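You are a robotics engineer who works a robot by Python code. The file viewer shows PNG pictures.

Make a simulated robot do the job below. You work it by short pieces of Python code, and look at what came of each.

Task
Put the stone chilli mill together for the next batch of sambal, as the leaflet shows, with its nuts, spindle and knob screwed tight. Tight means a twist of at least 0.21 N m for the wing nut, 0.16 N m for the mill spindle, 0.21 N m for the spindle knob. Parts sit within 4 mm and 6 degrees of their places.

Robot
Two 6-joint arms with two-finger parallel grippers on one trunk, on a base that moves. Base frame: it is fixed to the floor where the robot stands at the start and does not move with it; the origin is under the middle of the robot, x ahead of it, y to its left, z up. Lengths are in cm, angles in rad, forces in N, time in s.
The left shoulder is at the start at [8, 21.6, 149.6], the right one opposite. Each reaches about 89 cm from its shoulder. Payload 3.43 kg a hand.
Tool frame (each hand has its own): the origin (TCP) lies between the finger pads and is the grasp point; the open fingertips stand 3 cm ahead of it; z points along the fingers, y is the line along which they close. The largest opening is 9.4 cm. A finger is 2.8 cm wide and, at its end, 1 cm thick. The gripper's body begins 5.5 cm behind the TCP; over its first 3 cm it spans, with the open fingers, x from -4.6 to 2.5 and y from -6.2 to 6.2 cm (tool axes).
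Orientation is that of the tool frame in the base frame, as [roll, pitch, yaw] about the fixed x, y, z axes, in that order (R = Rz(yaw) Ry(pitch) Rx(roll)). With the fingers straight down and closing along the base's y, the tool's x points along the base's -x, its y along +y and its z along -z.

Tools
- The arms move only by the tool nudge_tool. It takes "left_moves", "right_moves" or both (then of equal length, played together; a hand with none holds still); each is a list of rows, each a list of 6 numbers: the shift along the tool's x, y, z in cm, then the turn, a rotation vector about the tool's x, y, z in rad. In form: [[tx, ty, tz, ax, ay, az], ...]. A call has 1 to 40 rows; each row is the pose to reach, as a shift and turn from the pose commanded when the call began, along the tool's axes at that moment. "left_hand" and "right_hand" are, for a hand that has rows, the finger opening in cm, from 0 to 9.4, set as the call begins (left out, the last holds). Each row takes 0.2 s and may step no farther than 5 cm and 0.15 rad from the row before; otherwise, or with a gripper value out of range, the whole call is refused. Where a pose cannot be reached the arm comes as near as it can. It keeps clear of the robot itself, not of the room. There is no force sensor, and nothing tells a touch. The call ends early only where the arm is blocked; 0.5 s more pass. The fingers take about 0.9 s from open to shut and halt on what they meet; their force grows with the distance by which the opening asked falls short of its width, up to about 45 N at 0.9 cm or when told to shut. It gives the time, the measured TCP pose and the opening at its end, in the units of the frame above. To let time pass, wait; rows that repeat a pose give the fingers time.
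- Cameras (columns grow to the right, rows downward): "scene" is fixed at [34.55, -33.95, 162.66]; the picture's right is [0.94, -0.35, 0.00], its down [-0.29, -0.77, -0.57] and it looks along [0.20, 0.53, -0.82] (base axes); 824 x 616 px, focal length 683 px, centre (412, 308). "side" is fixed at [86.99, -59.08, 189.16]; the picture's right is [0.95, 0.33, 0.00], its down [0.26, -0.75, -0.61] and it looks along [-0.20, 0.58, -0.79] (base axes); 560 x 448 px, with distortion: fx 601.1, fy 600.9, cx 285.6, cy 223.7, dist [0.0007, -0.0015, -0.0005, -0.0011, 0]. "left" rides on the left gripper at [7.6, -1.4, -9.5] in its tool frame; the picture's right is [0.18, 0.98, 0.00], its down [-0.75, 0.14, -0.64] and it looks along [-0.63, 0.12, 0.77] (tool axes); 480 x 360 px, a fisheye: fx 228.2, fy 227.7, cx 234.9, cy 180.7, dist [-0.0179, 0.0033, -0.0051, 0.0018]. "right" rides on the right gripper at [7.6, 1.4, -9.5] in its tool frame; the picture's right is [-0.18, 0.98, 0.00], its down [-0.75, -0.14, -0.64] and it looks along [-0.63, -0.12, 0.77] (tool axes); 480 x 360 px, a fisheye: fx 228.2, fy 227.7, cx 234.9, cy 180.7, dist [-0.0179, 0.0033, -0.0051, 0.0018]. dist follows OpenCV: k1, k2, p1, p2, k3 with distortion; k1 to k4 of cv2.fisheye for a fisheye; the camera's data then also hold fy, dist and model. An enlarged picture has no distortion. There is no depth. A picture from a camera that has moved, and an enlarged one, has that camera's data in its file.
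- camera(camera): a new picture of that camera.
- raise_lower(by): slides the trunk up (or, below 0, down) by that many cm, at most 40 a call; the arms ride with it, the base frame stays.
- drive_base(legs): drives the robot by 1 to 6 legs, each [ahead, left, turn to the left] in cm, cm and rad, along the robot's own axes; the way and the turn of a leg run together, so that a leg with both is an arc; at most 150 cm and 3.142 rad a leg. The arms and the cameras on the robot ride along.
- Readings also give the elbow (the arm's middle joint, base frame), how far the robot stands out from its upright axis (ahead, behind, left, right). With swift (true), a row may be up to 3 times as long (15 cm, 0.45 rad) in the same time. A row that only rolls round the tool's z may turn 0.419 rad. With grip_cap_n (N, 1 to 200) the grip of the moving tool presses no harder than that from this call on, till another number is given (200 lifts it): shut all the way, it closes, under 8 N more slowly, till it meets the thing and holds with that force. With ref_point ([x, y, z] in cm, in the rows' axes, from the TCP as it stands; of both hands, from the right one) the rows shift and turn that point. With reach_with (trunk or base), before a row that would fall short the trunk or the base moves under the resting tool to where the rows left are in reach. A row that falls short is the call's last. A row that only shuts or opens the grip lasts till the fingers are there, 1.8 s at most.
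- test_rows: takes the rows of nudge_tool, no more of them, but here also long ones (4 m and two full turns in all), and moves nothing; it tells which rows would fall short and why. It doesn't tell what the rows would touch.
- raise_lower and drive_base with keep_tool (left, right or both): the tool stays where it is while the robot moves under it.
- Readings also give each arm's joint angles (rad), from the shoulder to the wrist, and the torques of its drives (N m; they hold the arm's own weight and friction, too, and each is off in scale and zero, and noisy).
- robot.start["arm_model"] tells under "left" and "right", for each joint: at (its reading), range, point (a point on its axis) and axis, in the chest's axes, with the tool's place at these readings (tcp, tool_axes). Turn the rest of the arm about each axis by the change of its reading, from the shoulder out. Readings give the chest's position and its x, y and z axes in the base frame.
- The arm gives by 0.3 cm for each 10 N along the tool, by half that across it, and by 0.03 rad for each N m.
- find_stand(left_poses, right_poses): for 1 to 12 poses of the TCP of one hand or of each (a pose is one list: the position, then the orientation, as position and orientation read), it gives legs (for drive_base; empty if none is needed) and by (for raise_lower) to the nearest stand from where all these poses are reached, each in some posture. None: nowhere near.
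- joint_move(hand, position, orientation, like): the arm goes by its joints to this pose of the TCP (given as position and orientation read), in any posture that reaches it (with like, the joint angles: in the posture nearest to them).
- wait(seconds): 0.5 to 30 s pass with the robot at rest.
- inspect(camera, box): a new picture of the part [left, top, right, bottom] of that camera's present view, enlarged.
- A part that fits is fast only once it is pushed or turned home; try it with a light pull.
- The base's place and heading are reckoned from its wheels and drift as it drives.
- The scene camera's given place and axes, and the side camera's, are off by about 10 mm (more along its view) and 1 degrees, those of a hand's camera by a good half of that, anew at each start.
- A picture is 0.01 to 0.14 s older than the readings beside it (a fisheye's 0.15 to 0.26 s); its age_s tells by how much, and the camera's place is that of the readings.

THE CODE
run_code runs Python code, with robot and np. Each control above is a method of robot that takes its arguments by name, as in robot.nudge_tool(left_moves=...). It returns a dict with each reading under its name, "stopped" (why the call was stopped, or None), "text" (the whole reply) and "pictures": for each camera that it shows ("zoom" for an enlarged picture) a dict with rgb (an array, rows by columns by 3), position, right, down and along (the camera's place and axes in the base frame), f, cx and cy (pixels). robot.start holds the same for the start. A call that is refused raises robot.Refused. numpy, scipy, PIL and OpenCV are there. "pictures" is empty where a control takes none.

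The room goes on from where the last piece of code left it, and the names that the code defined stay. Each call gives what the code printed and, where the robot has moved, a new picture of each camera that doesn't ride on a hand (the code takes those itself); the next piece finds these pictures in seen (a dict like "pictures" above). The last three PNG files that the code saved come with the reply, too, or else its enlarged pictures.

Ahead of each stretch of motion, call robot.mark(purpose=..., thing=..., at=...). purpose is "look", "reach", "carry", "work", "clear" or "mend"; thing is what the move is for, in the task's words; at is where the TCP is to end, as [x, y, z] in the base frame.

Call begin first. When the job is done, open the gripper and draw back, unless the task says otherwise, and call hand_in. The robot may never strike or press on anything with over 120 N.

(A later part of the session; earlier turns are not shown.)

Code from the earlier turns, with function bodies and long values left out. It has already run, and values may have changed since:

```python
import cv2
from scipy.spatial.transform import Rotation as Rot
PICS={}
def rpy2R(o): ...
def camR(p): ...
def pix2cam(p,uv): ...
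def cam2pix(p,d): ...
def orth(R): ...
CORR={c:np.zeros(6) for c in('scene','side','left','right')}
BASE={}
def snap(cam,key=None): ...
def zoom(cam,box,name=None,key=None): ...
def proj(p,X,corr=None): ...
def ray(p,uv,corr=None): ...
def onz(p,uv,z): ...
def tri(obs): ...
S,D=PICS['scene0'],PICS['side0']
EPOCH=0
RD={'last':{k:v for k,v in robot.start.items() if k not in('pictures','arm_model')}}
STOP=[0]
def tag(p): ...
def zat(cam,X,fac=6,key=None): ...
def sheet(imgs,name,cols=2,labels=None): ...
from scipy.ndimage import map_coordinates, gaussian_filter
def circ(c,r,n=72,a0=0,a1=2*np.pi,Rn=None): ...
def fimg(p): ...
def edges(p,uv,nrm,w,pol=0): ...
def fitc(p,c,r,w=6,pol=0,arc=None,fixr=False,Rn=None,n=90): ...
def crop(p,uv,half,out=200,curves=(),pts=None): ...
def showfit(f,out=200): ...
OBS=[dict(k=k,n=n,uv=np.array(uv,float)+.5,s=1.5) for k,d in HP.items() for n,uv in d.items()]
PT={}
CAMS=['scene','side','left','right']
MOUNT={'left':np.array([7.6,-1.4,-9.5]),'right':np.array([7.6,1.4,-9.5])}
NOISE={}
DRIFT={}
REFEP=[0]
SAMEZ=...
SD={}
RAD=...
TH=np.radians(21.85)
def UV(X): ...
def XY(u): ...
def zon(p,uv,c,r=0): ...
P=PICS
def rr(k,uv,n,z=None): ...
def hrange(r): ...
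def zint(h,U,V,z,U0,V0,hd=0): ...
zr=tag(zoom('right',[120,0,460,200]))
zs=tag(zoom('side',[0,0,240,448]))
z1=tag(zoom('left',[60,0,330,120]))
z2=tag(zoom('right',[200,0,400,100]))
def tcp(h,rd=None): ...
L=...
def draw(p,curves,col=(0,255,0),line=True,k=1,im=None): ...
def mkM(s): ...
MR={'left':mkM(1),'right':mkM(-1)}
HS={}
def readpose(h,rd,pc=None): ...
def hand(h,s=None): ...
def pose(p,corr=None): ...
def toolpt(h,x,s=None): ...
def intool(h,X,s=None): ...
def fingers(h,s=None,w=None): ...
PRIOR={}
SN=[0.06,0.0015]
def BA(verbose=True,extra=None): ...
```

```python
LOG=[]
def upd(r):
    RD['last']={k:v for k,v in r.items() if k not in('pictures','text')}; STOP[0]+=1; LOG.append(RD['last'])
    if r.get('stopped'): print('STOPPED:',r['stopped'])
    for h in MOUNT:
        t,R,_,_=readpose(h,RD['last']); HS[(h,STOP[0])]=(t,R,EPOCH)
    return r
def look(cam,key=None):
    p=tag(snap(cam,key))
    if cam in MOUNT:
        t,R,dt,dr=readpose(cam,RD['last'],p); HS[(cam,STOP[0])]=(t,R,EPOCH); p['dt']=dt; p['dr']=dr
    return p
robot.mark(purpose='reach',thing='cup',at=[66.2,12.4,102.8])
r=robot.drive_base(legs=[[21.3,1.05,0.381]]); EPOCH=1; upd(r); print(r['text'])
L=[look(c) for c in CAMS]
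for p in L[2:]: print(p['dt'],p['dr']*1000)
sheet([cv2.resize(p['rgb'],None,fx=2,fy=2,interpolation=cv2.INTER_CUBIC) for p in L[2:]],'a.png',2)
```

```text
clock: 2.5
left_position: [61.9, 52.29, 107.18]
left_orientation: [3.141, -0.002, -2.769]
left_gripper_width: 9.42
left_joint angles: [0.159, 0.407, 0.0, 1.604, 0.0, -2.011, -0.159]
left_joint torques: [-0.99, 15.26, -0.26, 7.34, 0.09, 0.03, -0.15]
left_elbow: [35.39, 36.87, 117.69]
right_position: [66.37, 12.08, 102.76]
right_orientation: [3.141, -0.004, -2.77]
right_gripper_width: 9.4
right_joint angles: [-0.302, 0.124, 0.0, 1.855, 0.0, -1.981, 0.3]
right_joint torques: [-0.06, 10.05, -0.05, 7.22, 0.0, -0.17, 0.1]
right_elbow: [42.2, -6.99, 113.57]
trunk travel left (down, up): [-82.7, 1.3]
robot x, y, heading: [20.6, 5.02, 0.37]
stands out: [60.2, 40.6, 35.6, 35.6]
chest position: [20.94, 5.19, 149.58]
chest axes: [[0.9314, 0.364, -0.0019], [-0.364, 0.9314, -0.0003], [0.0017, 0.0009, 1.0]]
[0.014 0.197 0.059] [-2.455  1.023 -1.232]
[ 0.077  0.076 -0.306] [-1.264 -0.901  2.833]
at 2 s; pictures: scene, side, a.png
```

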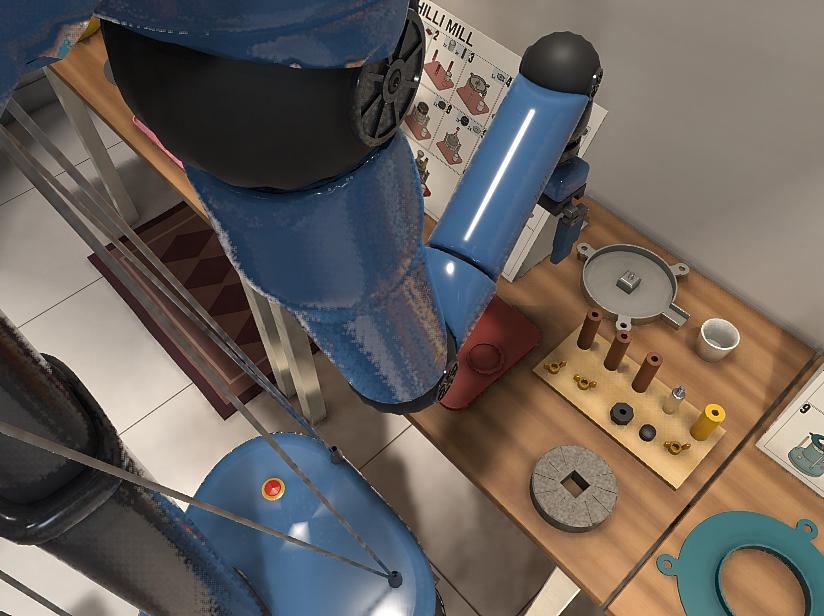

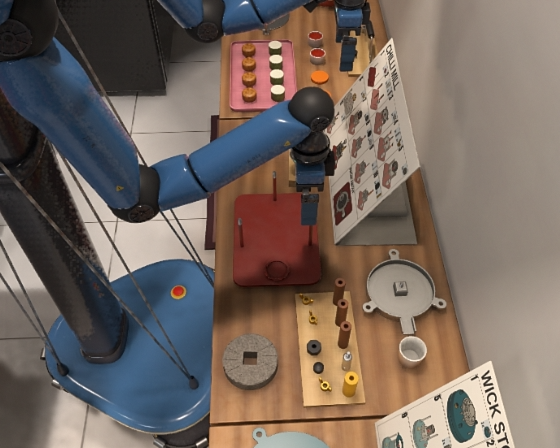

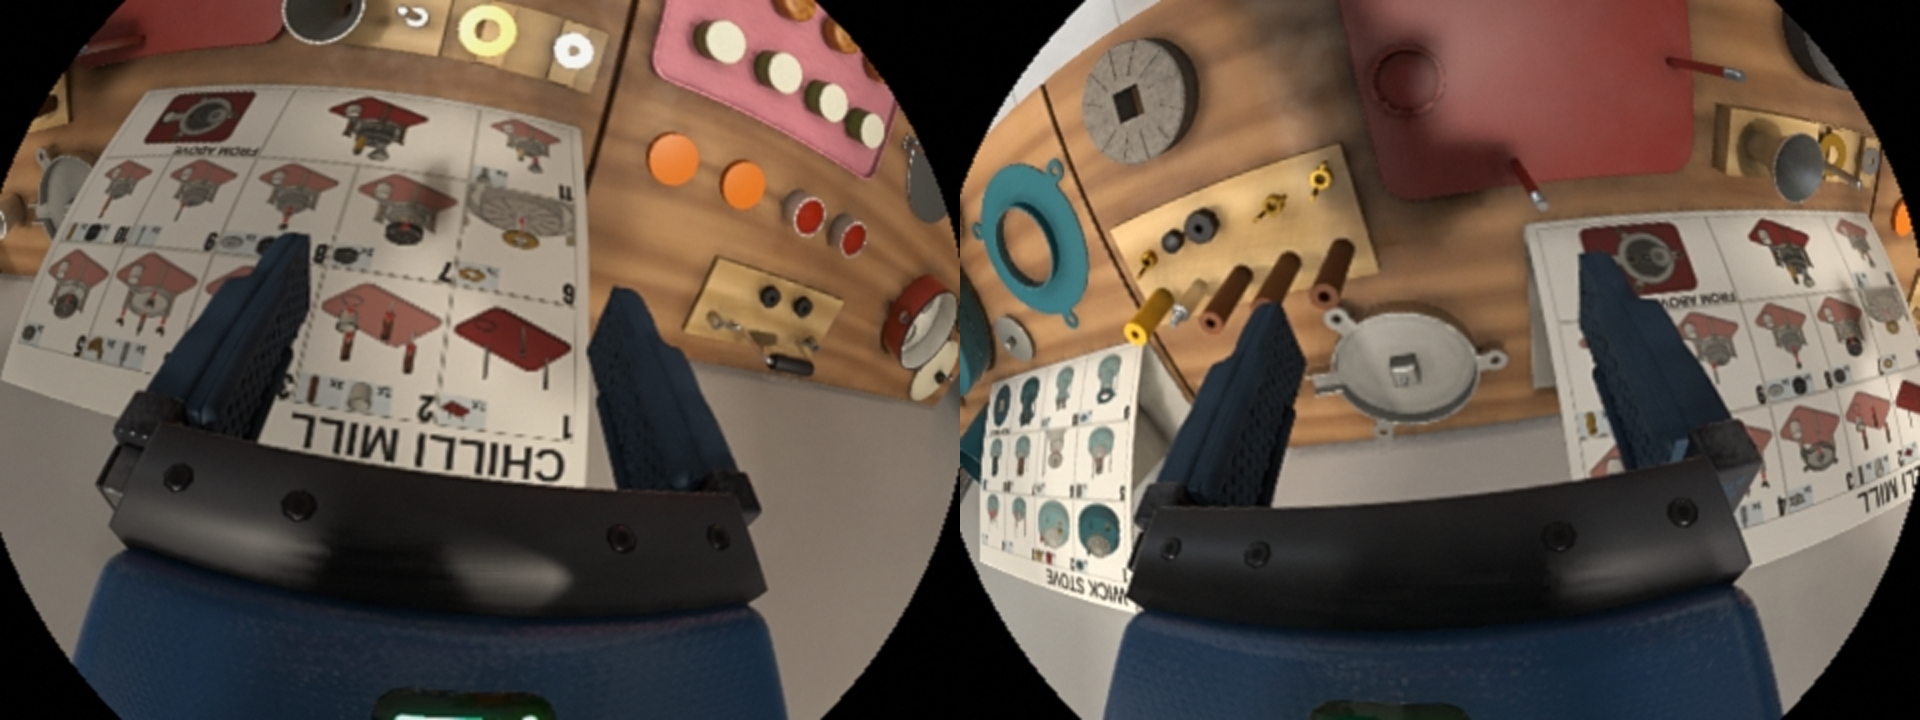

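```python
RAD.update(sl1=.455,sl2=.455,sl3=.455,wn1=.48,wn2=.48,wn3=.48,knob=.42,spt=.3,yel=.455,sw=.5,bw=.98,pin=.27,fun=2.82,rodL=.3,rodF=.3,rodN=.3,earL=.52,earF=.52,earN=.52,stud=.3,cup=2.78,feed=1.03,uc=.965,small=.447,ring=2.4)
def coarse(p,c,r,W,arc=None,Rn=None):
    a0,a1=arc if arc else (0,2*np.pi)
    F=fimg(p); gx=np.stack([cv2.Sobel(F[...,k],cv2.CV_32F,1,0) for k in range(3)],-1); gy=np.stack([cv2.Sobel(F[...,k],cv2.CV_32F,0,1) for k in range(3)],-1)
    uv=proj(p,circ(c,r,48,a0,a1,Rn)); tg=proj(p,circ(c,r,48,a0+1e-3,a1+1e-3,Rn))-uv; tg/=np.linalg.norm(tg,axis=1)[:,None]
    s=np.arange(-W,W+1); dx,dy=np.meshgrid(s,s); H,Wd=F.shape[:2]; sc=np.zeros(dx.shape)
    for (u,v),(tx,ty) in zip(uv,tg):
        U=(u+dx).astype(int); V=(v+dy).astype(int); ok=(U>=0)&(U<Wd)&(V>=0)&(V<H); U=U.clip(0,Wd-1); V=V.clip(0,H-1)
        n_=np.linalg.norm(gx[V,U]*ty-gy[V,U]*tx,axis=-1); t_=np.linalg.norm(gx[V,U]*tx+gy[V,U]*ty,axis=-1)
        sc+=ok*np.sqrt(np.maximum(n_-t_,0))
    sc=gaussian_filter(sc,0.8); j=np.unravel_index(np.argmax(sc),sc.shape)
    return onz(p,proj(p,c)[0]+[dx[j],dy[j]],c[2])
def visible(cam,X):
    p=BASE[cam]; R,t=pose(p); d=(np.array(X)-t)@R
    if d[2]/np.linalg.norm(d)<0.5: return False
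    u,v=proj(p,X)[0]; H,W=p['rgb'].shape[:2]; return 4<u<W-4 and 4<v<H-4
MEAS=[]
def measure(cam,names,W=12,fac=6,add=True):
    if BASE[cam].get('stop')!=STOP[0]: look(cam)
    out=[]
    for n in names:
        if not visible(cam,PT[n]): continue
        fa=fac
        if cam in MOUNT:
            R,t=pose(BASE[cam]); fa=min(fac,np.linalg.norm(PT[n]-t)/RAD[n]*0.62)
        p=zat(cam,PT[n],fa); c=coarse(p,PT[n],RAD[n],W); f=fitc(p,c,RAD[n],w=3)
        if f: f['n']=n; f['d']=f['uv']-proj(p,PT[n])[0]; out.append(f)
    MEAS.extend(out); return out
def show(fs,name='a.png',cols=10,out=180):
    sheet([showfit(f,out) for f in fs],name,min(cols,len(fs)),[f"{i} {f['p']['cam'][:2]} {f.get('n')} r{f['r']:.3f} {f['inl']:.2f} {f['d'].round(0) if 'd' in f else ''}" for i,f in enumerate(fs)])
def accept(fs,idx=None,s=None):
    for i,f in enumerate(fs):
        if idx is None or i in idx: OBS.append(dict(k=f['p']['key'],n=f['n'],uv=f['uv'],s=s or (0.6 if f['inl']>.9 else 1.2)))
fs=measure('right',['sl1','sl3','wn1','wn2','wn3','knob','yel','spt','earL','earN','stud','rodL','rodF','ring','fun'],W=30)+measure('left',['sw','bw','pin','earL'],W=30)
show(fs)
p=zat('right',(PT['q1']+PT['q3'])/2,6,key='right_ls1')
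sheet([draw(p,[PT[q] for q in('q1','q2','q3','q4')],line=False,k=2)],'b.png',1)
```

```text
at 2 s; pictures: a.png, b.png
```

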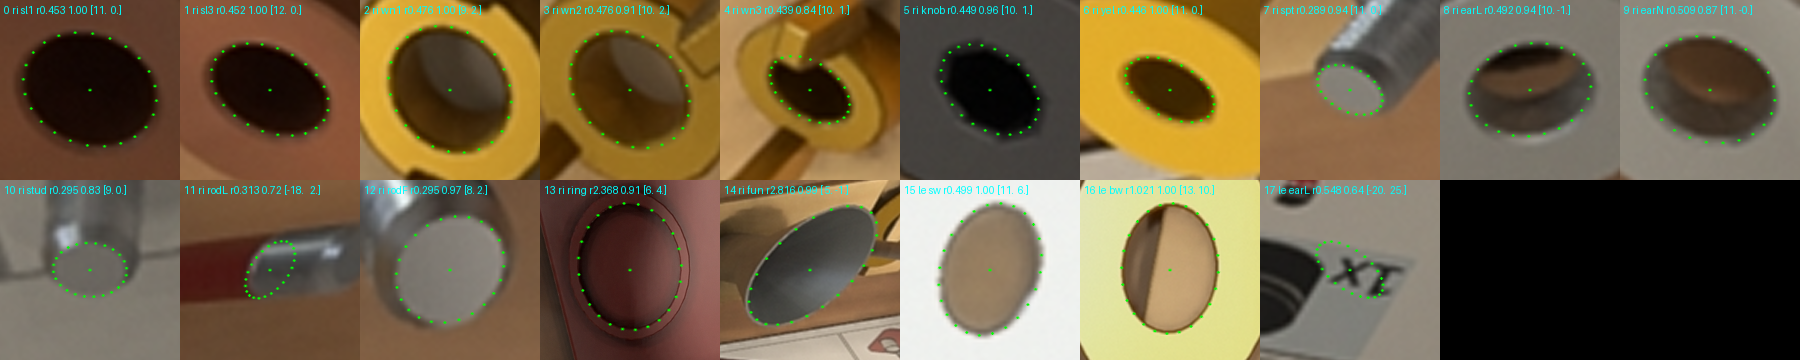

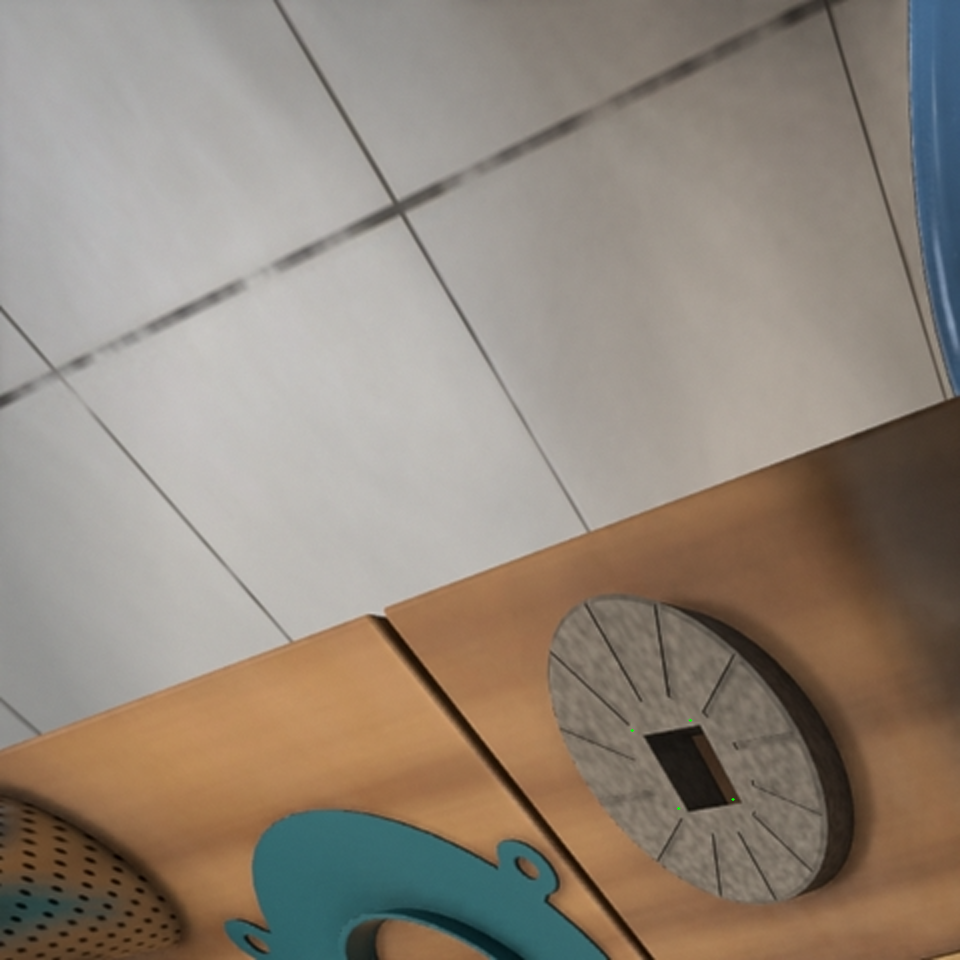

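```python
accept(fs,[i for i in range(len(fs)) if i not in(11,17,4)])
for q,uv in dict(q3=(645,735),q4=(702,725),q1=(741,803),q2=(690,812)).items(): OBS.append(dict(k='right_ls1',n=q,uv=np.array(uv)/2+.25,s=1.0))
OBS[:]=[o for o in OBS if not(o['k']=='left_fun' and o['n']=='fun')]
REFEP[0]=1; DRIFT.clear(); BA()
for n in PT:
    if n[0]!='@': print(n,PT[n],'UV',UV(PT[n]),SD[n])
L=[zoom('left',[60,30,140,90]),zoom('left',[150,30,230,100]),zoom('left',[165,75,245,140]),zoom('left',[225,70,305,140]),zoom('left',[225,40,305,100]),zoom('right',[300,90,370,160])]
sheet([p['rgb'][::-1,::-1] for p in L],'a.png',3)
```

```text
it 4 chi2 43.0 nobs 100
scene [-0.545  0.268 -2.436] [ 0.142 -0.264  0.447] sd [0.235 0.197 0.207] [0.107 0.13  0.124]
side [ 0.308  0.229 -0.435] [ 0.122 -0.173 -0.401] sd [0.296 0.216 0.312] [0.089 0.131 0.132]
left [ 0.444 -0.082  0.455] [-0.139 -0.482 -0.363] sd [0.051 0.054 0.07 ] [0.192 0.163 0.126]
right [ 0.029 -0.504  0.201] [ 0.199 -0.312 -0.242] sd [0.045 0.043 0.07 ] [0.131 0.128 0.113]
drift {0: array([-0.048,  0.203,  0.001])}
worst [('left_ring', 'ring', 1.5), ('right_knob', 'wn3', 1.4), ('scene_knob', 'knob', 1.4), ('left_wash', 'bw', 1.3), ('right_ls', 'q4', 1.1), ('scene_fun', 'rodL', 1.1)]
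bw [53.594 48.875 77.694] UV [67.934 25.417 77.694] [0.102 0.101 0.129]
cup [93.723 -1.193 80.499] UV [ 86.546 -35.989  80.499] [0.145 0.111 0.121]
earF [97.251 12.468 77.918] UV [ 94.905 -24.622  77.918] [0.149 0.11  0.12 ]
earL [84.812 21.87  77.918] UV [ 86.859 -11.266  77.918] [0.117 0.088 0.12 ]
earN [82.904  6.403 77.92 ] UV [ 79.332 -24.912  77.92 ] [0.12  0.088 0.119]
feed [40.29  46.865 79.261] UV [54.838 28.503 79.261] [0.103 0.101 0.121]
fun [57.177 38.029 84.665] UV [67.223 14.017 84.665] [0.083 0.101 0.127]
knob [74.937 -6.349 78.735] UV [ 67.191 -33.783  78.735] [0.122 0.1   0.116]
pin [55.377 43.647 86.548] UV [67.643 19.902 86.548] [0.086 0.095 0.114]
q1 [ 64.725 -11.305  78.7  ] UV [ 55.868 -34.582  78.7  ] [0.12  0.106 0.12 ]
q2 [ 65.584 -13.937  78.698] UV [ 55.686 -37.344  78.698] [0.125 0.111 0.12 ]
q3 [ 62.923 -14.805  78.699] UV [ 52.892 -37.16   78.699] [0.124 0.113 0.12 ]
q4 [ 62.071 -12.161  78.699] UV [ 53.086 -34.388  78.699] [0.119 0.108 0.12 ]
ring [61.301  9.255 77.173] UV [ 60.342 -14.225  77.173] [0.092 0.073 0.131]
rodF [66.062 18.501 87.048] UV [68.202 -7.415 87.048] [0.079 0.064 0.095]
rodL [53.896 28.278 87.048] UV [60.549  6.188 87.048] [0.073 0.07  0.095]
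rodN [51.536 12.841 87.049] UV [52.612 -7.262 87.049] [0.078 0.077 0.095]
sl1 [76.299  6.22  84.573] UV [ 73.133 -22.624  84.573] [0.103 0.078 0.103]
sl2 [78.23   1.602 84.574] UV [ 73.206 -27.628  84.574] [0.111 0.086 0.103]
sl3 [80.165 -3.01  84.571] UV [ 73.285 -32.63   84.571] [0.119 0.094 0.103]
small [44.203 40.328 79.26 ] UV [56.037 20.979 79.26 ] [0.092 0.089 0.12 ]
spt [82.096 -7.627 83.131] UV [ 73.36  -37.633  83.131] [0.129 0.105 0.109]
stud [88.346 13.597 79.502] UV [ 87.06  -20.26   79.502] [0.127 0.094 0.127]
sw [51.104 55.428 77.76 ] UV [68.062 32.426 77.76 ] [0.11  0.113 0.133]
uc [42.144 43.768 79.26 ] UV [55.406 24.939 79.26 ] [0.097 0.095 0.121]
wn1 [69.937  3.942 77.729] UV [ 66.38  -22.371  77.729] [0.103 0.081 0.117]
wn2 [72.713  0.063 77.728] UV [ 67.513 -27.003  77.728] [0.111 0.088 0.117]
wn3 [ 79.39  -13.088  77.728] UV [ 68.815 -41.695  77.728] [0.138 0.114 0.117]
yel [ 84.027 -12.24   82.982] UV [ 73.435 -42.634  82.982] [0.139 0.116 0.112]
at 2 s; pictures: a.png
```

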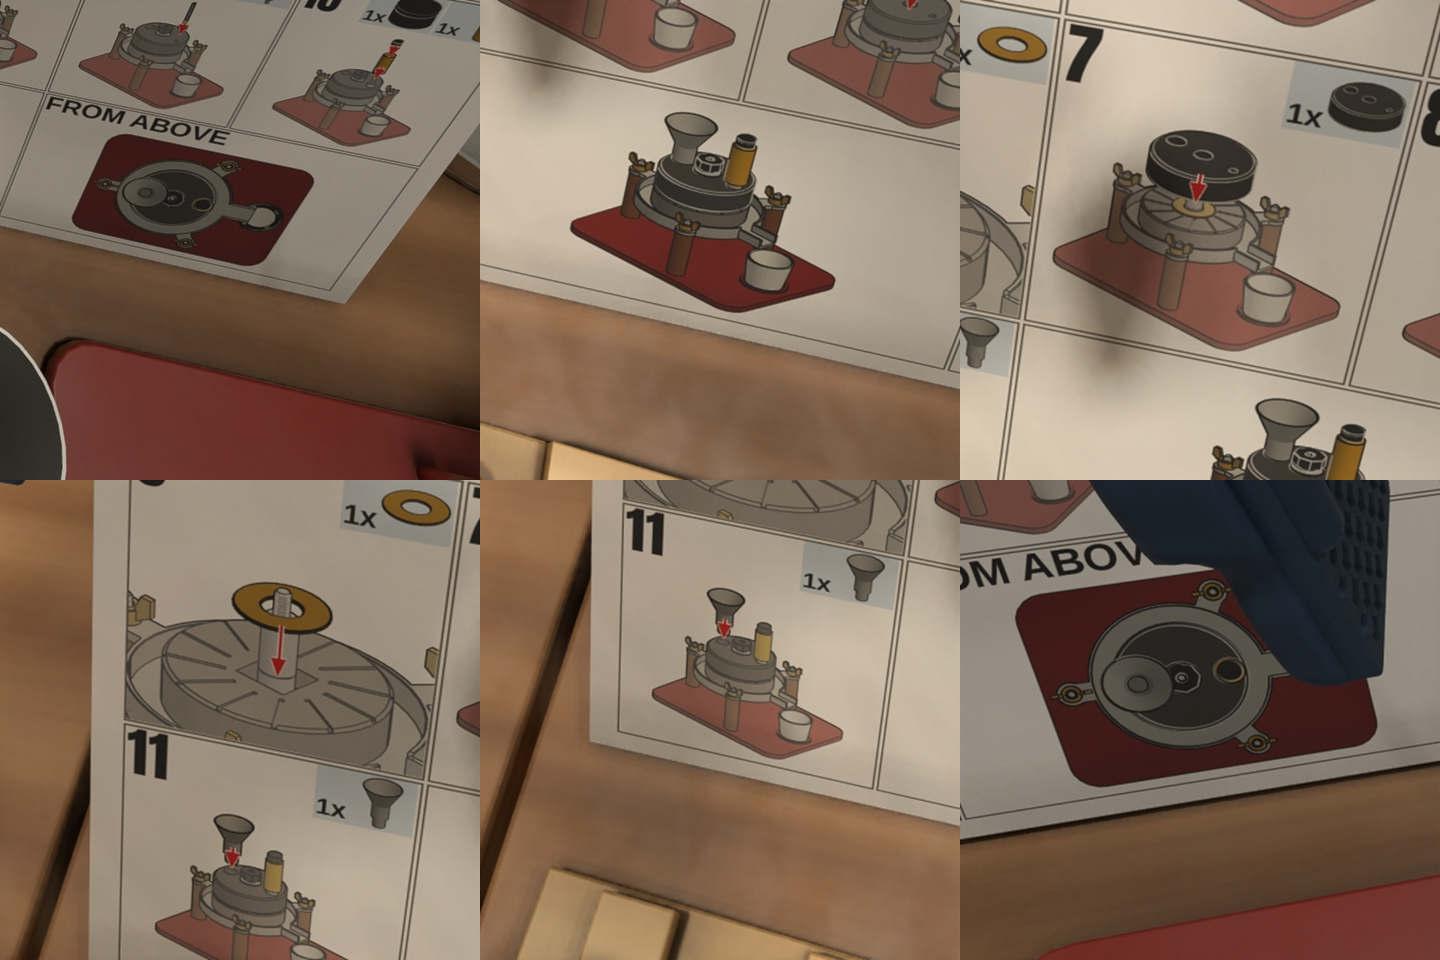

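```python
from scipy.spatial.transform import Slerp
DOWN=np.diag([-1.,1,-1])
def RY(psi,tilt=0,side=0):
    """fingers down, hand turned by psi (deg) from the table's axes; tilt swings the fingers toward tool -x"""
    return Rot.from_euler('z',TH+np.radians(psi)).as_matrix()@DOWN@Rot.from_euler('y',-np.radians(tilt)).as_matrix()@Rot.from_euler('x',np.radians(side)).as_matrix()
def psi_of(R): x=R[:,0]; return (np.degrees(np.arctan2(-x[1],-x[0])-TH)+180)%360-180
CMD={}
for h in MOUNT:
    t,R=hand(h); CMD[h]=(t.copy(),RY(psi_of(R))); print(h,UV(t),psi_of(R),np.degrees(Rot.from_matrix(R@CMD[h][1].T).as_rotvec()))
def dense(start,wps,blend=4):
    """wps: (pos,R,speed[,blend]) -> dense positions, rotations, speeds, with rounded corners"""
    Ps=[np.array(start[0],float)]+[np.array(w[0],float) for w in wps]; Rs=[start[1]]+[w[1] for w in wps]; vs=[w[2] for w in wps]; n=len(wps)
    Ls=[max(np.linalg.norm(Ps[i+1]-Ps[i]),1e-6) for i in range(n)]
    b=[0]+[min((wps[i][3] if len(wps[i])>3 else blend),Ls[i]*(.5 if i>0 else .9),Ls[i+1]*(.5 if i<n-2 else .9)) for i in range(n-1)]+[0]
    sl=Slerp(np.arange(n+1),Rot.from_matrix(np.array(Rs))); P=[];U=[];V=[]
    at=lambda u:(lambda i:Ps[i]+(Ps[i+1]-Ps[i])*(u-i))(min(int(u),n-1))
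    for i in range(n):
        u0,u1=i+b[i]/Ls[i],i+1-b[i+1]/Ls[i]
        for u in np.linspace(u0,u1,60,endpoint=(i==n-1)): P.append(at(u));U.append(u);V.append(vs[i])
        if i<n-1:
            u2=i+1+b[i+1]/Ls[i+1]; A,B,C=at(u1),Ps[i+1],at(u2)
            for s in np.linspace(0,1,40,endpoint=False):
                P.append((1-s)**2*A+2*s*(1-s)*B+s*s*C); U.append((1-s)**2*u1+2*s*(1-s)*(i+1)+s*s*u2); V.append(vs[i]+(vs[i+1]-vs[i])*s)
    return np.array(P),sl(np.clip(U,0,n)),np.array(V,float)
def timing(P,Rr,V,acc=45,w=0.68):
    ds=np.linalg.norm(np.diff(P,axis=0),axis=1); da=(Rr[:-1].inv()*Rr[1:]).magnitude()
    dl=np.maximum(np.maximum(ds,da*20/w),1e-9); vm=np.minimum(20,V[1:]*dl/np.maximum(ds,1e-9)); v=np.r_[0,vm]; v[-1]=0
    for i in range(len(dl)): v[i+1]=min(v[i+1],np.sqrt(v[i]**2+2*acc*dl[i]))
    for i in range(len(dl))[::-1]: v[i]=min(v[i],np.sqrt(v[i+1]**2+2*acc*dl[i]))
    return np.r_[0,np.cumsum(2*dl/np.maximum(v[1:]+v[:-1],1e-3))]+np.arange(len(P))*1e-9
def sample(P,Rr,T,n):
    ts=np.linspace(0,T[-1],n+1)[1:]; ts[-1]=T[-1]
    return list(zip(np.c_[[np.interp(ts,T,P[:,k]) for k in range(3)]].T,Slerp(T,Rr)(ts).as_matrix()))
def torows(h,poses):
    t0,R0=CMD[h]; return [np.r_[R0.T@(t-t0),Rot.from_matrix(R0.T@R).as_rotvec()].round(5).tolist() for t,R in poses]
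def plan(**hw):
    D_={h:dense(CMD[h],w) for h,w in hw.items()}; T={h:timing(*d) for h,d in D_.items()}
    n=max(1,int(np.ceil(max(t[-1] for t in T.values())/0.2)))
    return {h:sample(D_[h][0],D_[h][1],T[h],n) for h in hw}
def report(hs=('right',)):
    rd=RD['last']
    for h in hs:
        t,R=tcp(h); print(f"t={rd['clock']} {h} UV",UV(t).round(2),'psi %.1f'%psi_of(R),'err',UV(t-CMD[h][0]).round(2),(UV(Rot.from_matrix(R@CMD[h][1].T).as_rotvec())*1000).round(0),'w',rd[h+'_gripper_width'],'q',rd[h+'_joint angles'],'tq',rd[h+'_joint torques'],'chest',rd['chest position'][2])
ERR=[]
def play(poses,widths={},cap=None,quiet=False,**kw):
    a={h+'_moves':torows(h,p) for h,p in poses.items()}
    for h,w in widths.items():
        if w is not None: a[h+'_hand']=float(w)
    if cap: a['grip_cap_n']=cap
    r=robot.nudge_tool(**a,**kw)
    for h,p in poses.items(): CMD[h]=(p[-1][0].copy(),p[-1][1].copy())
    upd(r); RD['last']['cmd']={h:CMD[h] for h in CMD}; RD['text']=r['text']
    if not quiet: report(poses.keys())
    if r.get('stopped'): print(r['text']); raise RuntimeError('stopped')
    return r
def test(poses):
    r=robot.test_rows(**{h+'_moves':torows(h,p) for h,p in poses.items()}); return r['text']
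def go(h,wps,w=None,cap=None,**kw): return play(plan(**{h:wps}),{h:w},cap,**kw)
def grip(h,w,cap=None,**kw): return play({h:[CMD[h]]},{h:w},cap,**kw)
def trunk(by):
    r=robot.raise_lower(by=by)
    for h in CMD: CMD[h]=(CMD[h][0]+[0,0,by],CMD[h][1])
    upd(r); RD['last']['cmd']={h:CMD[h] for h in CMD}; report(('left','right')); return r
def mark(p,th,at): robot.mark(purpose=p,thing=th,at=[round(float(v),1) for v in at])
def at(X,z): return np.array([X[0],X[1],z],float)
ps=plan(right=[(at(PT['cup'],102.7),RY(0),20)],left=[(XY([54,26,102.5]),RY(-85,15),20)])
print(len(ps['right']),test(ps))
```

```text
left [ 76.943  25.547 107.197] -0.5473047029977636 [-0.126  0.143  0.   ]
right [ 66.165 -13.427 102.625] -0.4786154393391655 [-0.105  0.188  0.   ]
14 left hand would fall short: row 6, 7, 8, 9, 10, 11, 12, 13, 14 (row 6: joint 5 at its end (1 is at the shoulder); short by 1.1 cm and 0.07 rad; no clear posture reaches the last pose from here; it does with the base 0.0 cm ahead and 10.0 to the left; it does with the tool turned by [0.227, 0.122, 0.0] rad about the base axes; with reach_with the robot looks for a place from which the rows are in reach)
at 2 s; pictures: scene, side
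```

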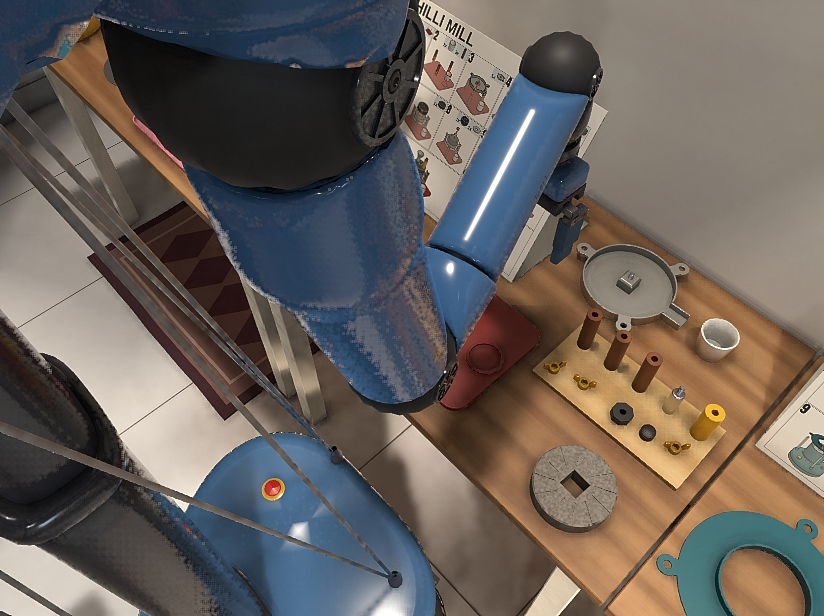

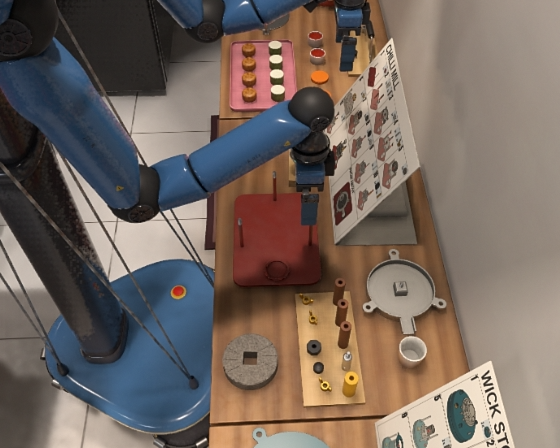

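```python
for U,V,z,psi,tl in[(54,25,102,-65,15),(55,25,101.5,-65,15),(54,25,101,-70,15),(54,25,100,-70,15)]:
    ps=plan(right=[(at(PT['cup'],102.7),RY(0),20)],left=[(XY([U,V,z]),RY(psi,tl),20)])
    tx=test(ps); print(U,V,z,psi,tl,tx[:200])
    if 'short' not in tx: break
else: raise SystemExit
mark('reach','cup',at(PT['cup'],87.2))
play(ps,{'right':7.6}); trunk(-15.5)
L=[look(c) for c in CAMS]
sheet([cv2.resize(p['rgb'],None,fx=2,fy=2,interpolation=cv2.INTER_CUBIC) for p in L[2:]],'a.png',2)
```

```text
54 25 102 -65 15 every row is in reach
t=5.1 right UV [ 86.34 -36.18 102.86] psi -0.1 err [-0.21 -0.19  0.16] [-4.  2. -2.] w 7.58 q [0.187, 0.723, 0.0, 0.918, -0.003, -1.641, -0.195] tq [-0.44, 19.72, -0.5, 7.47, -0.15, -0.16, 0.12] chest 149.61
t=5.1 left UV [ 53.9   25.03 102.2 ] psi -65.1 err [-0.1   0.03  0.2 ] [-1. -6. -0.] w 9.42 q [0.478, -0.264, 0.0, 2.217, 0.284, -1.943, -1.499] tq [0.17, 3.07, -0.13, 7.19, 0.26, 0.17, -0.06] chest 149.61
t=7.5 left UV [53.96 24.94 86.74] psi -65.1 err [-0.04 -0.06  0.24] [-1. -6. -0.] w 9.42 q [0.476, -0.264, 0.0, 2.213, 0.283, -1.939, -1.497] tq [-0.09, 2.98, -0.33, 7.4, 0.34, 0.2, -0.09] chest 134.05
t=7.5 right UV [ 86.49 -36.12  87.45] psi -0.1 err [-0.06 -0.14  0.25] [-4.  0. -2.] w 7.58 q [0.185, 0.724, 0.0, 0.909, -0.003, -1.634, -0.195] tq [0.2, 19.88, 0.13, 7.15, 0.04, -0.01, 0.09] chest 134.05
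at 8 s; pictures: scene, side, a.png
```

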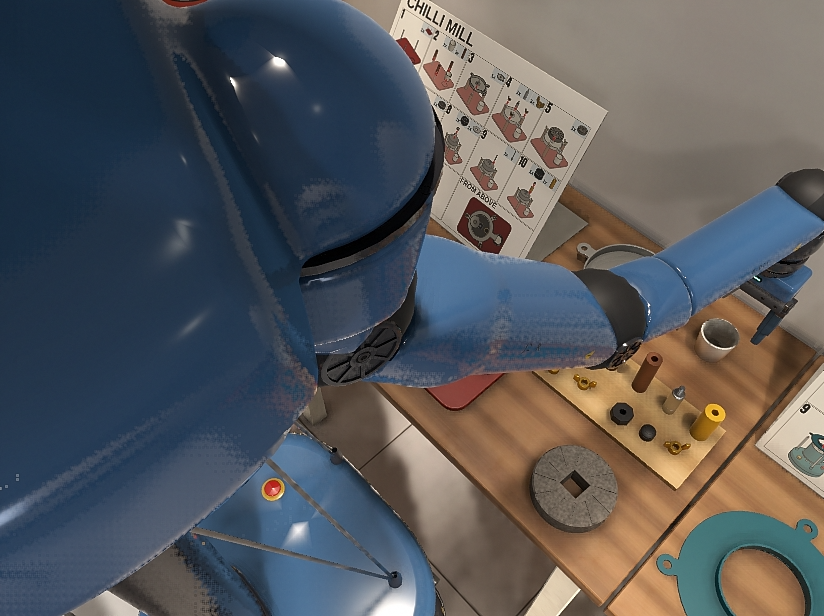

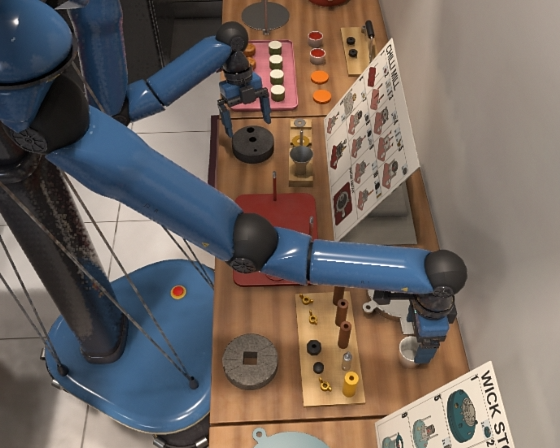

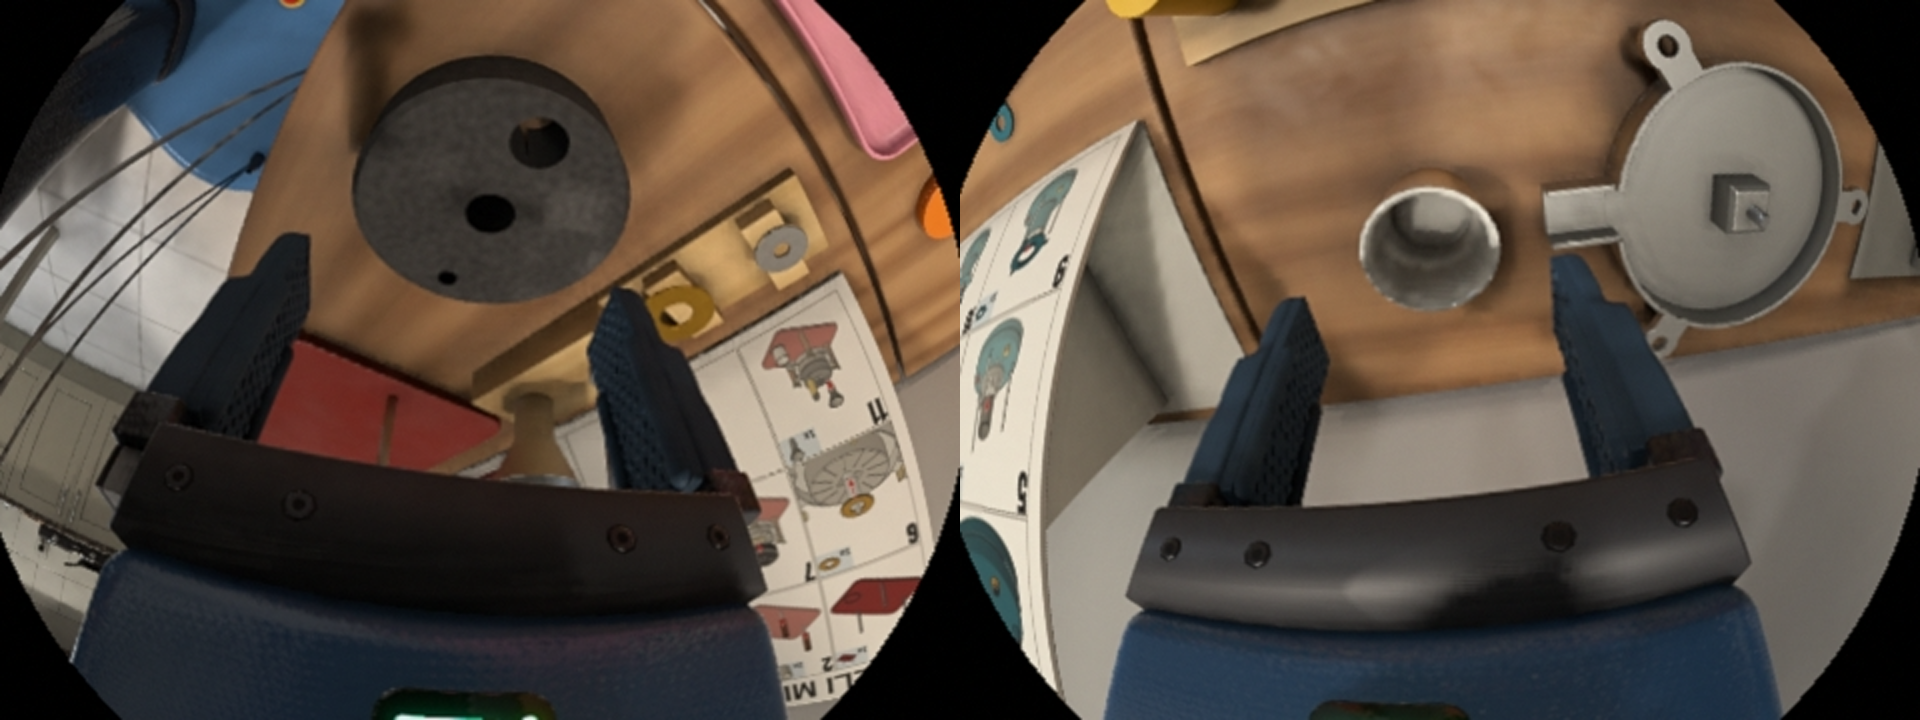

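```python
RAD.update(cup=2.82,feed=1.04,uc=.975,small=.45)
fs=measure('right',['cup','earL','earN','stud'],W=14)+measure('left',['feed','uc','small','sw','bw'],W=14)
show(fs)
p1=zat('right',PT['cup']-[0,0,2],2.5); p2=zat('right',PT['stud'],6); p3=zat('right',PT['earN'],6)
sheet([p1,p2,p3,zat('scene',PT['cup']-[0,0,2])],'b.png',4)
```

```text
at 8 s; pictures: a.png
```

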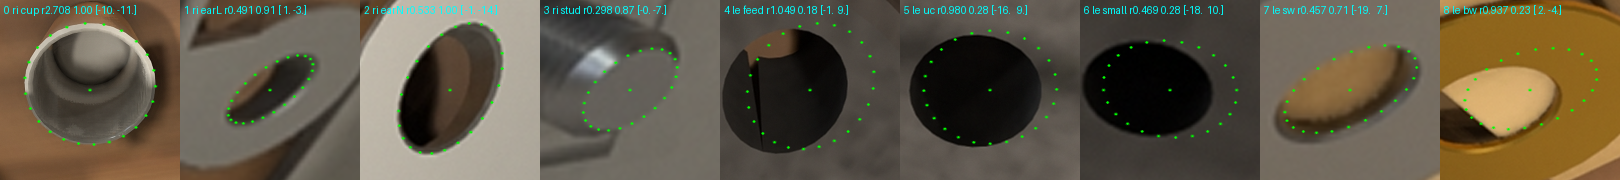

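```python
RAD['cup']=2.71
fs=fs[:4]+measure('left',['feed','uc','small','sw','bw'],W=45)
show(fs)
sheet([p1,p2,p3,zat('scene',PT['cup']-[0,0,2])],'b.png',2)
print(BASE['left']['dt'],BASE['left']['dr'],BASE['right']['dt'],BASE['right']['dr'])
```

```text
[ 0.034 -0.089  0.043] [0.001 0.002 0.   ] [-0.117  0.076 -0.237] [0.    0.002 0.001]
at 8 s; pictures: a.png, b.png
```

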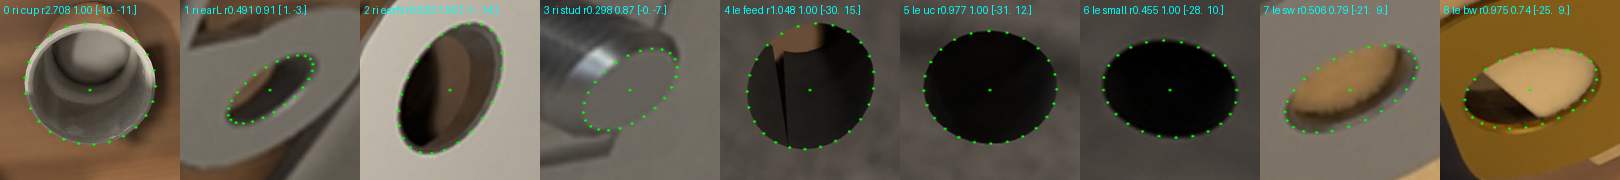

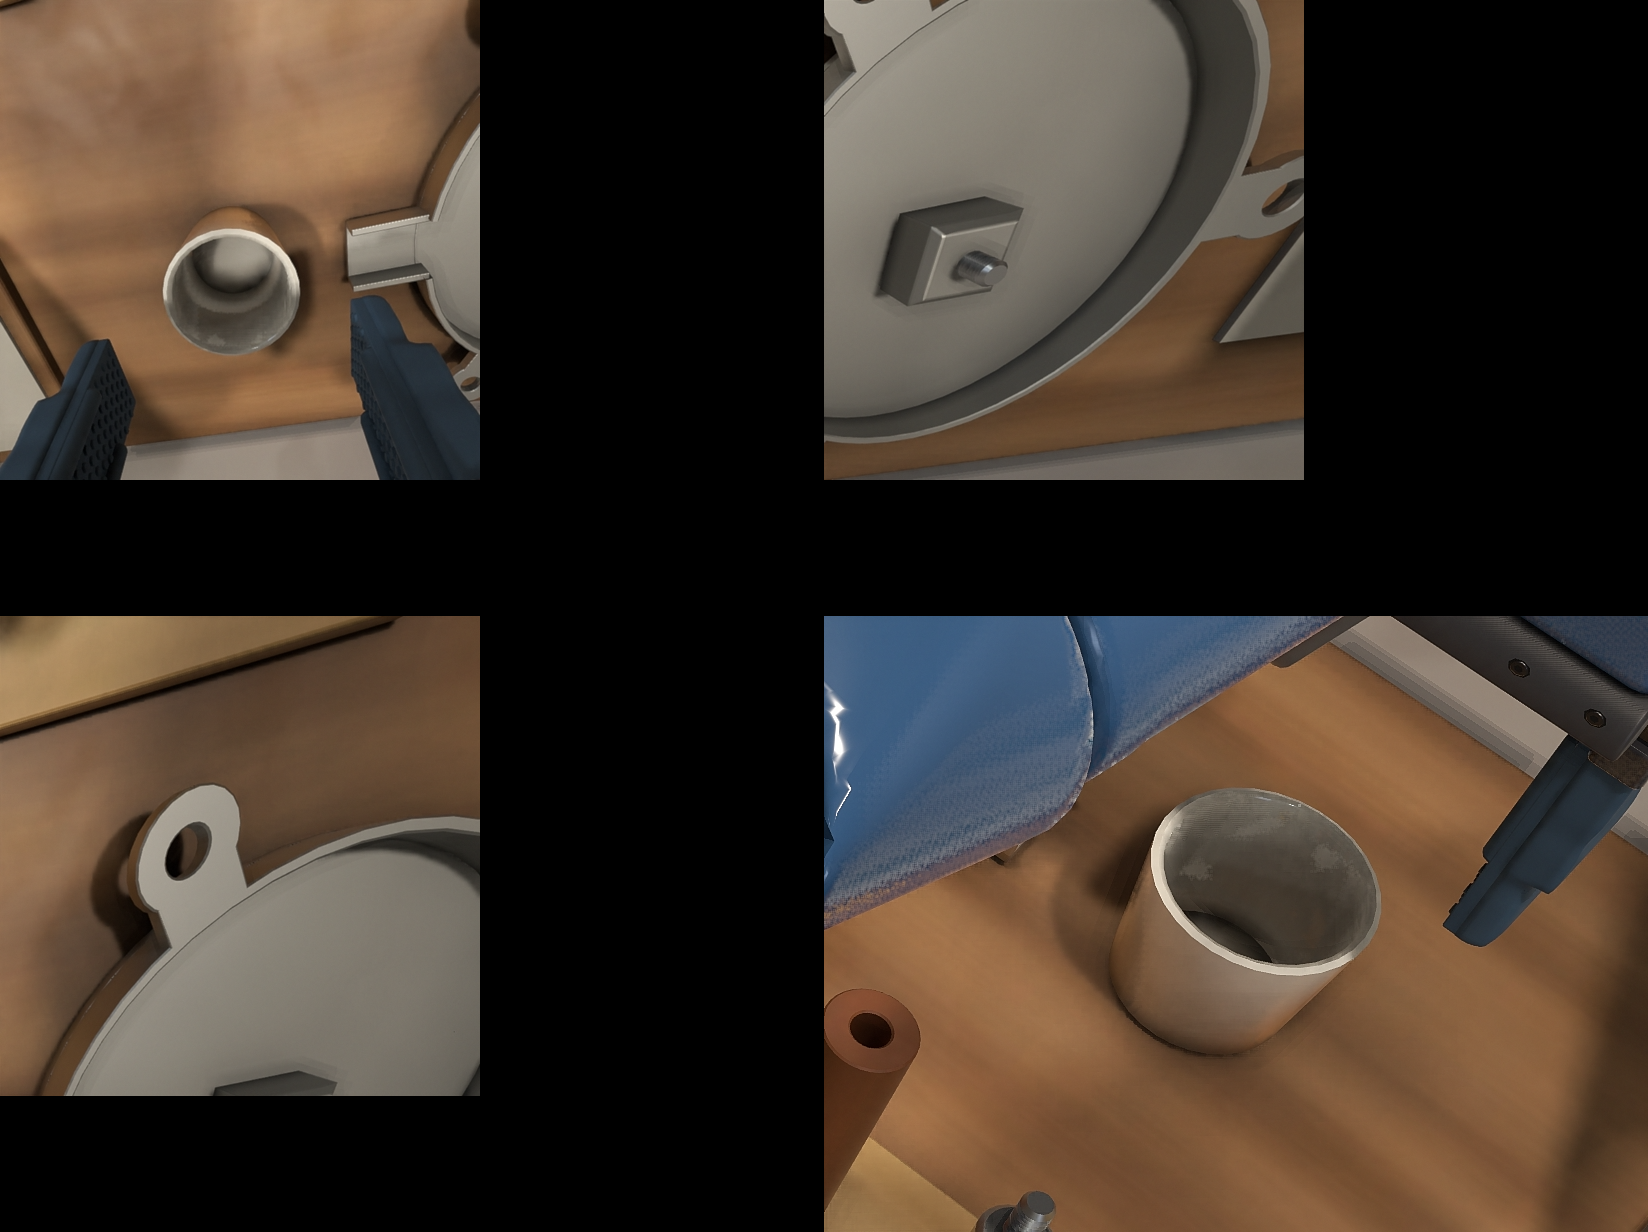

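```python
accept(fs); SN=[0.075,0.0015]; BA()
def pts(ns):
    for n in ns: print(n,'UV',UV(PT[n]),SD.get(n))
pts(['cup','ring','rodL','rodF','rodN','sl1','uc','stud'])
print({k:(UV(v[:3]).round(2),(v[3:]*1000).round(1)) for k,v in NOISE.items()})
print('cup in tool',intool('right',PT['cup']), 'hand-cmd',UV(hand('right')[0]-CMD['right'][0]))
def zs_(): 
    print('plate',zon(P['scene_rodL'],(415,440),PT['rodL'],.39),'board',zon(P['scene_sl'],(290,346),PT['sl1'],1.07),'table',zon(P['scene_ls'],(400,574),(PT['q1']+PT['q3'])/2,5.45))
zs_()
c=PT['cup']
ims=[draw(p,[circ(c,2.71),circ(at(c,75.8),2.2),circ(at(c,75.8),2.0)]) for p in(P['scene_cup'],P['side_cup'],p1)]
ims.append(draw(P['side_ring'],[circ(PT['ring'],2.38),circ(PT['ring'],2.72)]))
sheet(ims,'a.png',2)
```

```text
it 4 chi2 68.8 nobs 109
scene [-0.548  0.189 -2.474] [ 0.033 -0.292  0.512] sd [0.188 0.183 0.135] [0.097 0.094 0.08 ]
side [ 0.322  0.239 -0.323] [ 0.107 -0.261 -0.31 ] sd [0.237 0.205 0.193] [0.081 0.098 0.091]
left [ 0.465 -0.036  0.382] [ 0.058 -0.48  -0.556] sd [0.045 0.043 0.065] [0.129 0.125 0.105]
right [ 0.026 -0.489  0.163] [ 0.253 -0.314 -0.321] sd [0.039 0.037 0.069] [0.105 0.101 0.089]
drift {0: array([-0.096,  0.18 , -0.001])}
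worst [('left_ring', 'ring', 1.6), ('left_wash', 'bw', 1.5), ('right_knob', 'wn3', 1.5), ('scene_knob', 'knob', 1.3), ('left_rodL', 'rodL', 1.1), ('right_ls', 'q4', 1.1)]
cup UV [ 86.27  -36.078  80.594] [0.087 0.069 0.087]
ring UV [ 60.136 -14.338  77.309] [0.065 0.055 0.092]
rodL UV [60.37   6.039 87.149] [0.055 0.056 0.067]
rodF UV [67.997 -7.543 87.149] [0.057 0.051 0.068]
rodN UV [52.446 -7.392 87.152] [0.063 0.061 0.067]
sl1 UV [ 72.911 -22.721  84.662] [0.068 0.055 0.074]
uc UV [55.225 24.747 79.386] [0.063 0.061 0.074]
stud UV [ 86.793 -20.375  79.589] [0.076 0.067 0.09 ]
{('left', 0): (array([-0.01,  0.02, -0.01]), array([ 0.9, -0.6, -0.5])), ('right', 0): (array([ 0.01, -0.02,  0.  ]), array([ 0.7, -0.4,  0.2])), ('left', 1): (array([-0.07, -0.14, -0.03]), array([-1.9,  0.1, -0. ])), ('right', 1): (array([-0.11, -0.06,  0.02]), array([-0.8,  0.5, -1.6])), ('left', 3): (array([0.11, 0.13, 0.02]), array([ 0.1, -0.2,  0.9])), ('right', 3): (array([ 0.08,  0.07, -0.02]), array([-0. , -0.3,  1.2]))}
cup in tool [ 0.254 -0.06   6.719] hand-cmd [-0.02  -0.006  0.113]
plate 77.095909417472 board 76.8539153968403 table 75.81782607642072
at 8 s; pictures: a.png
```

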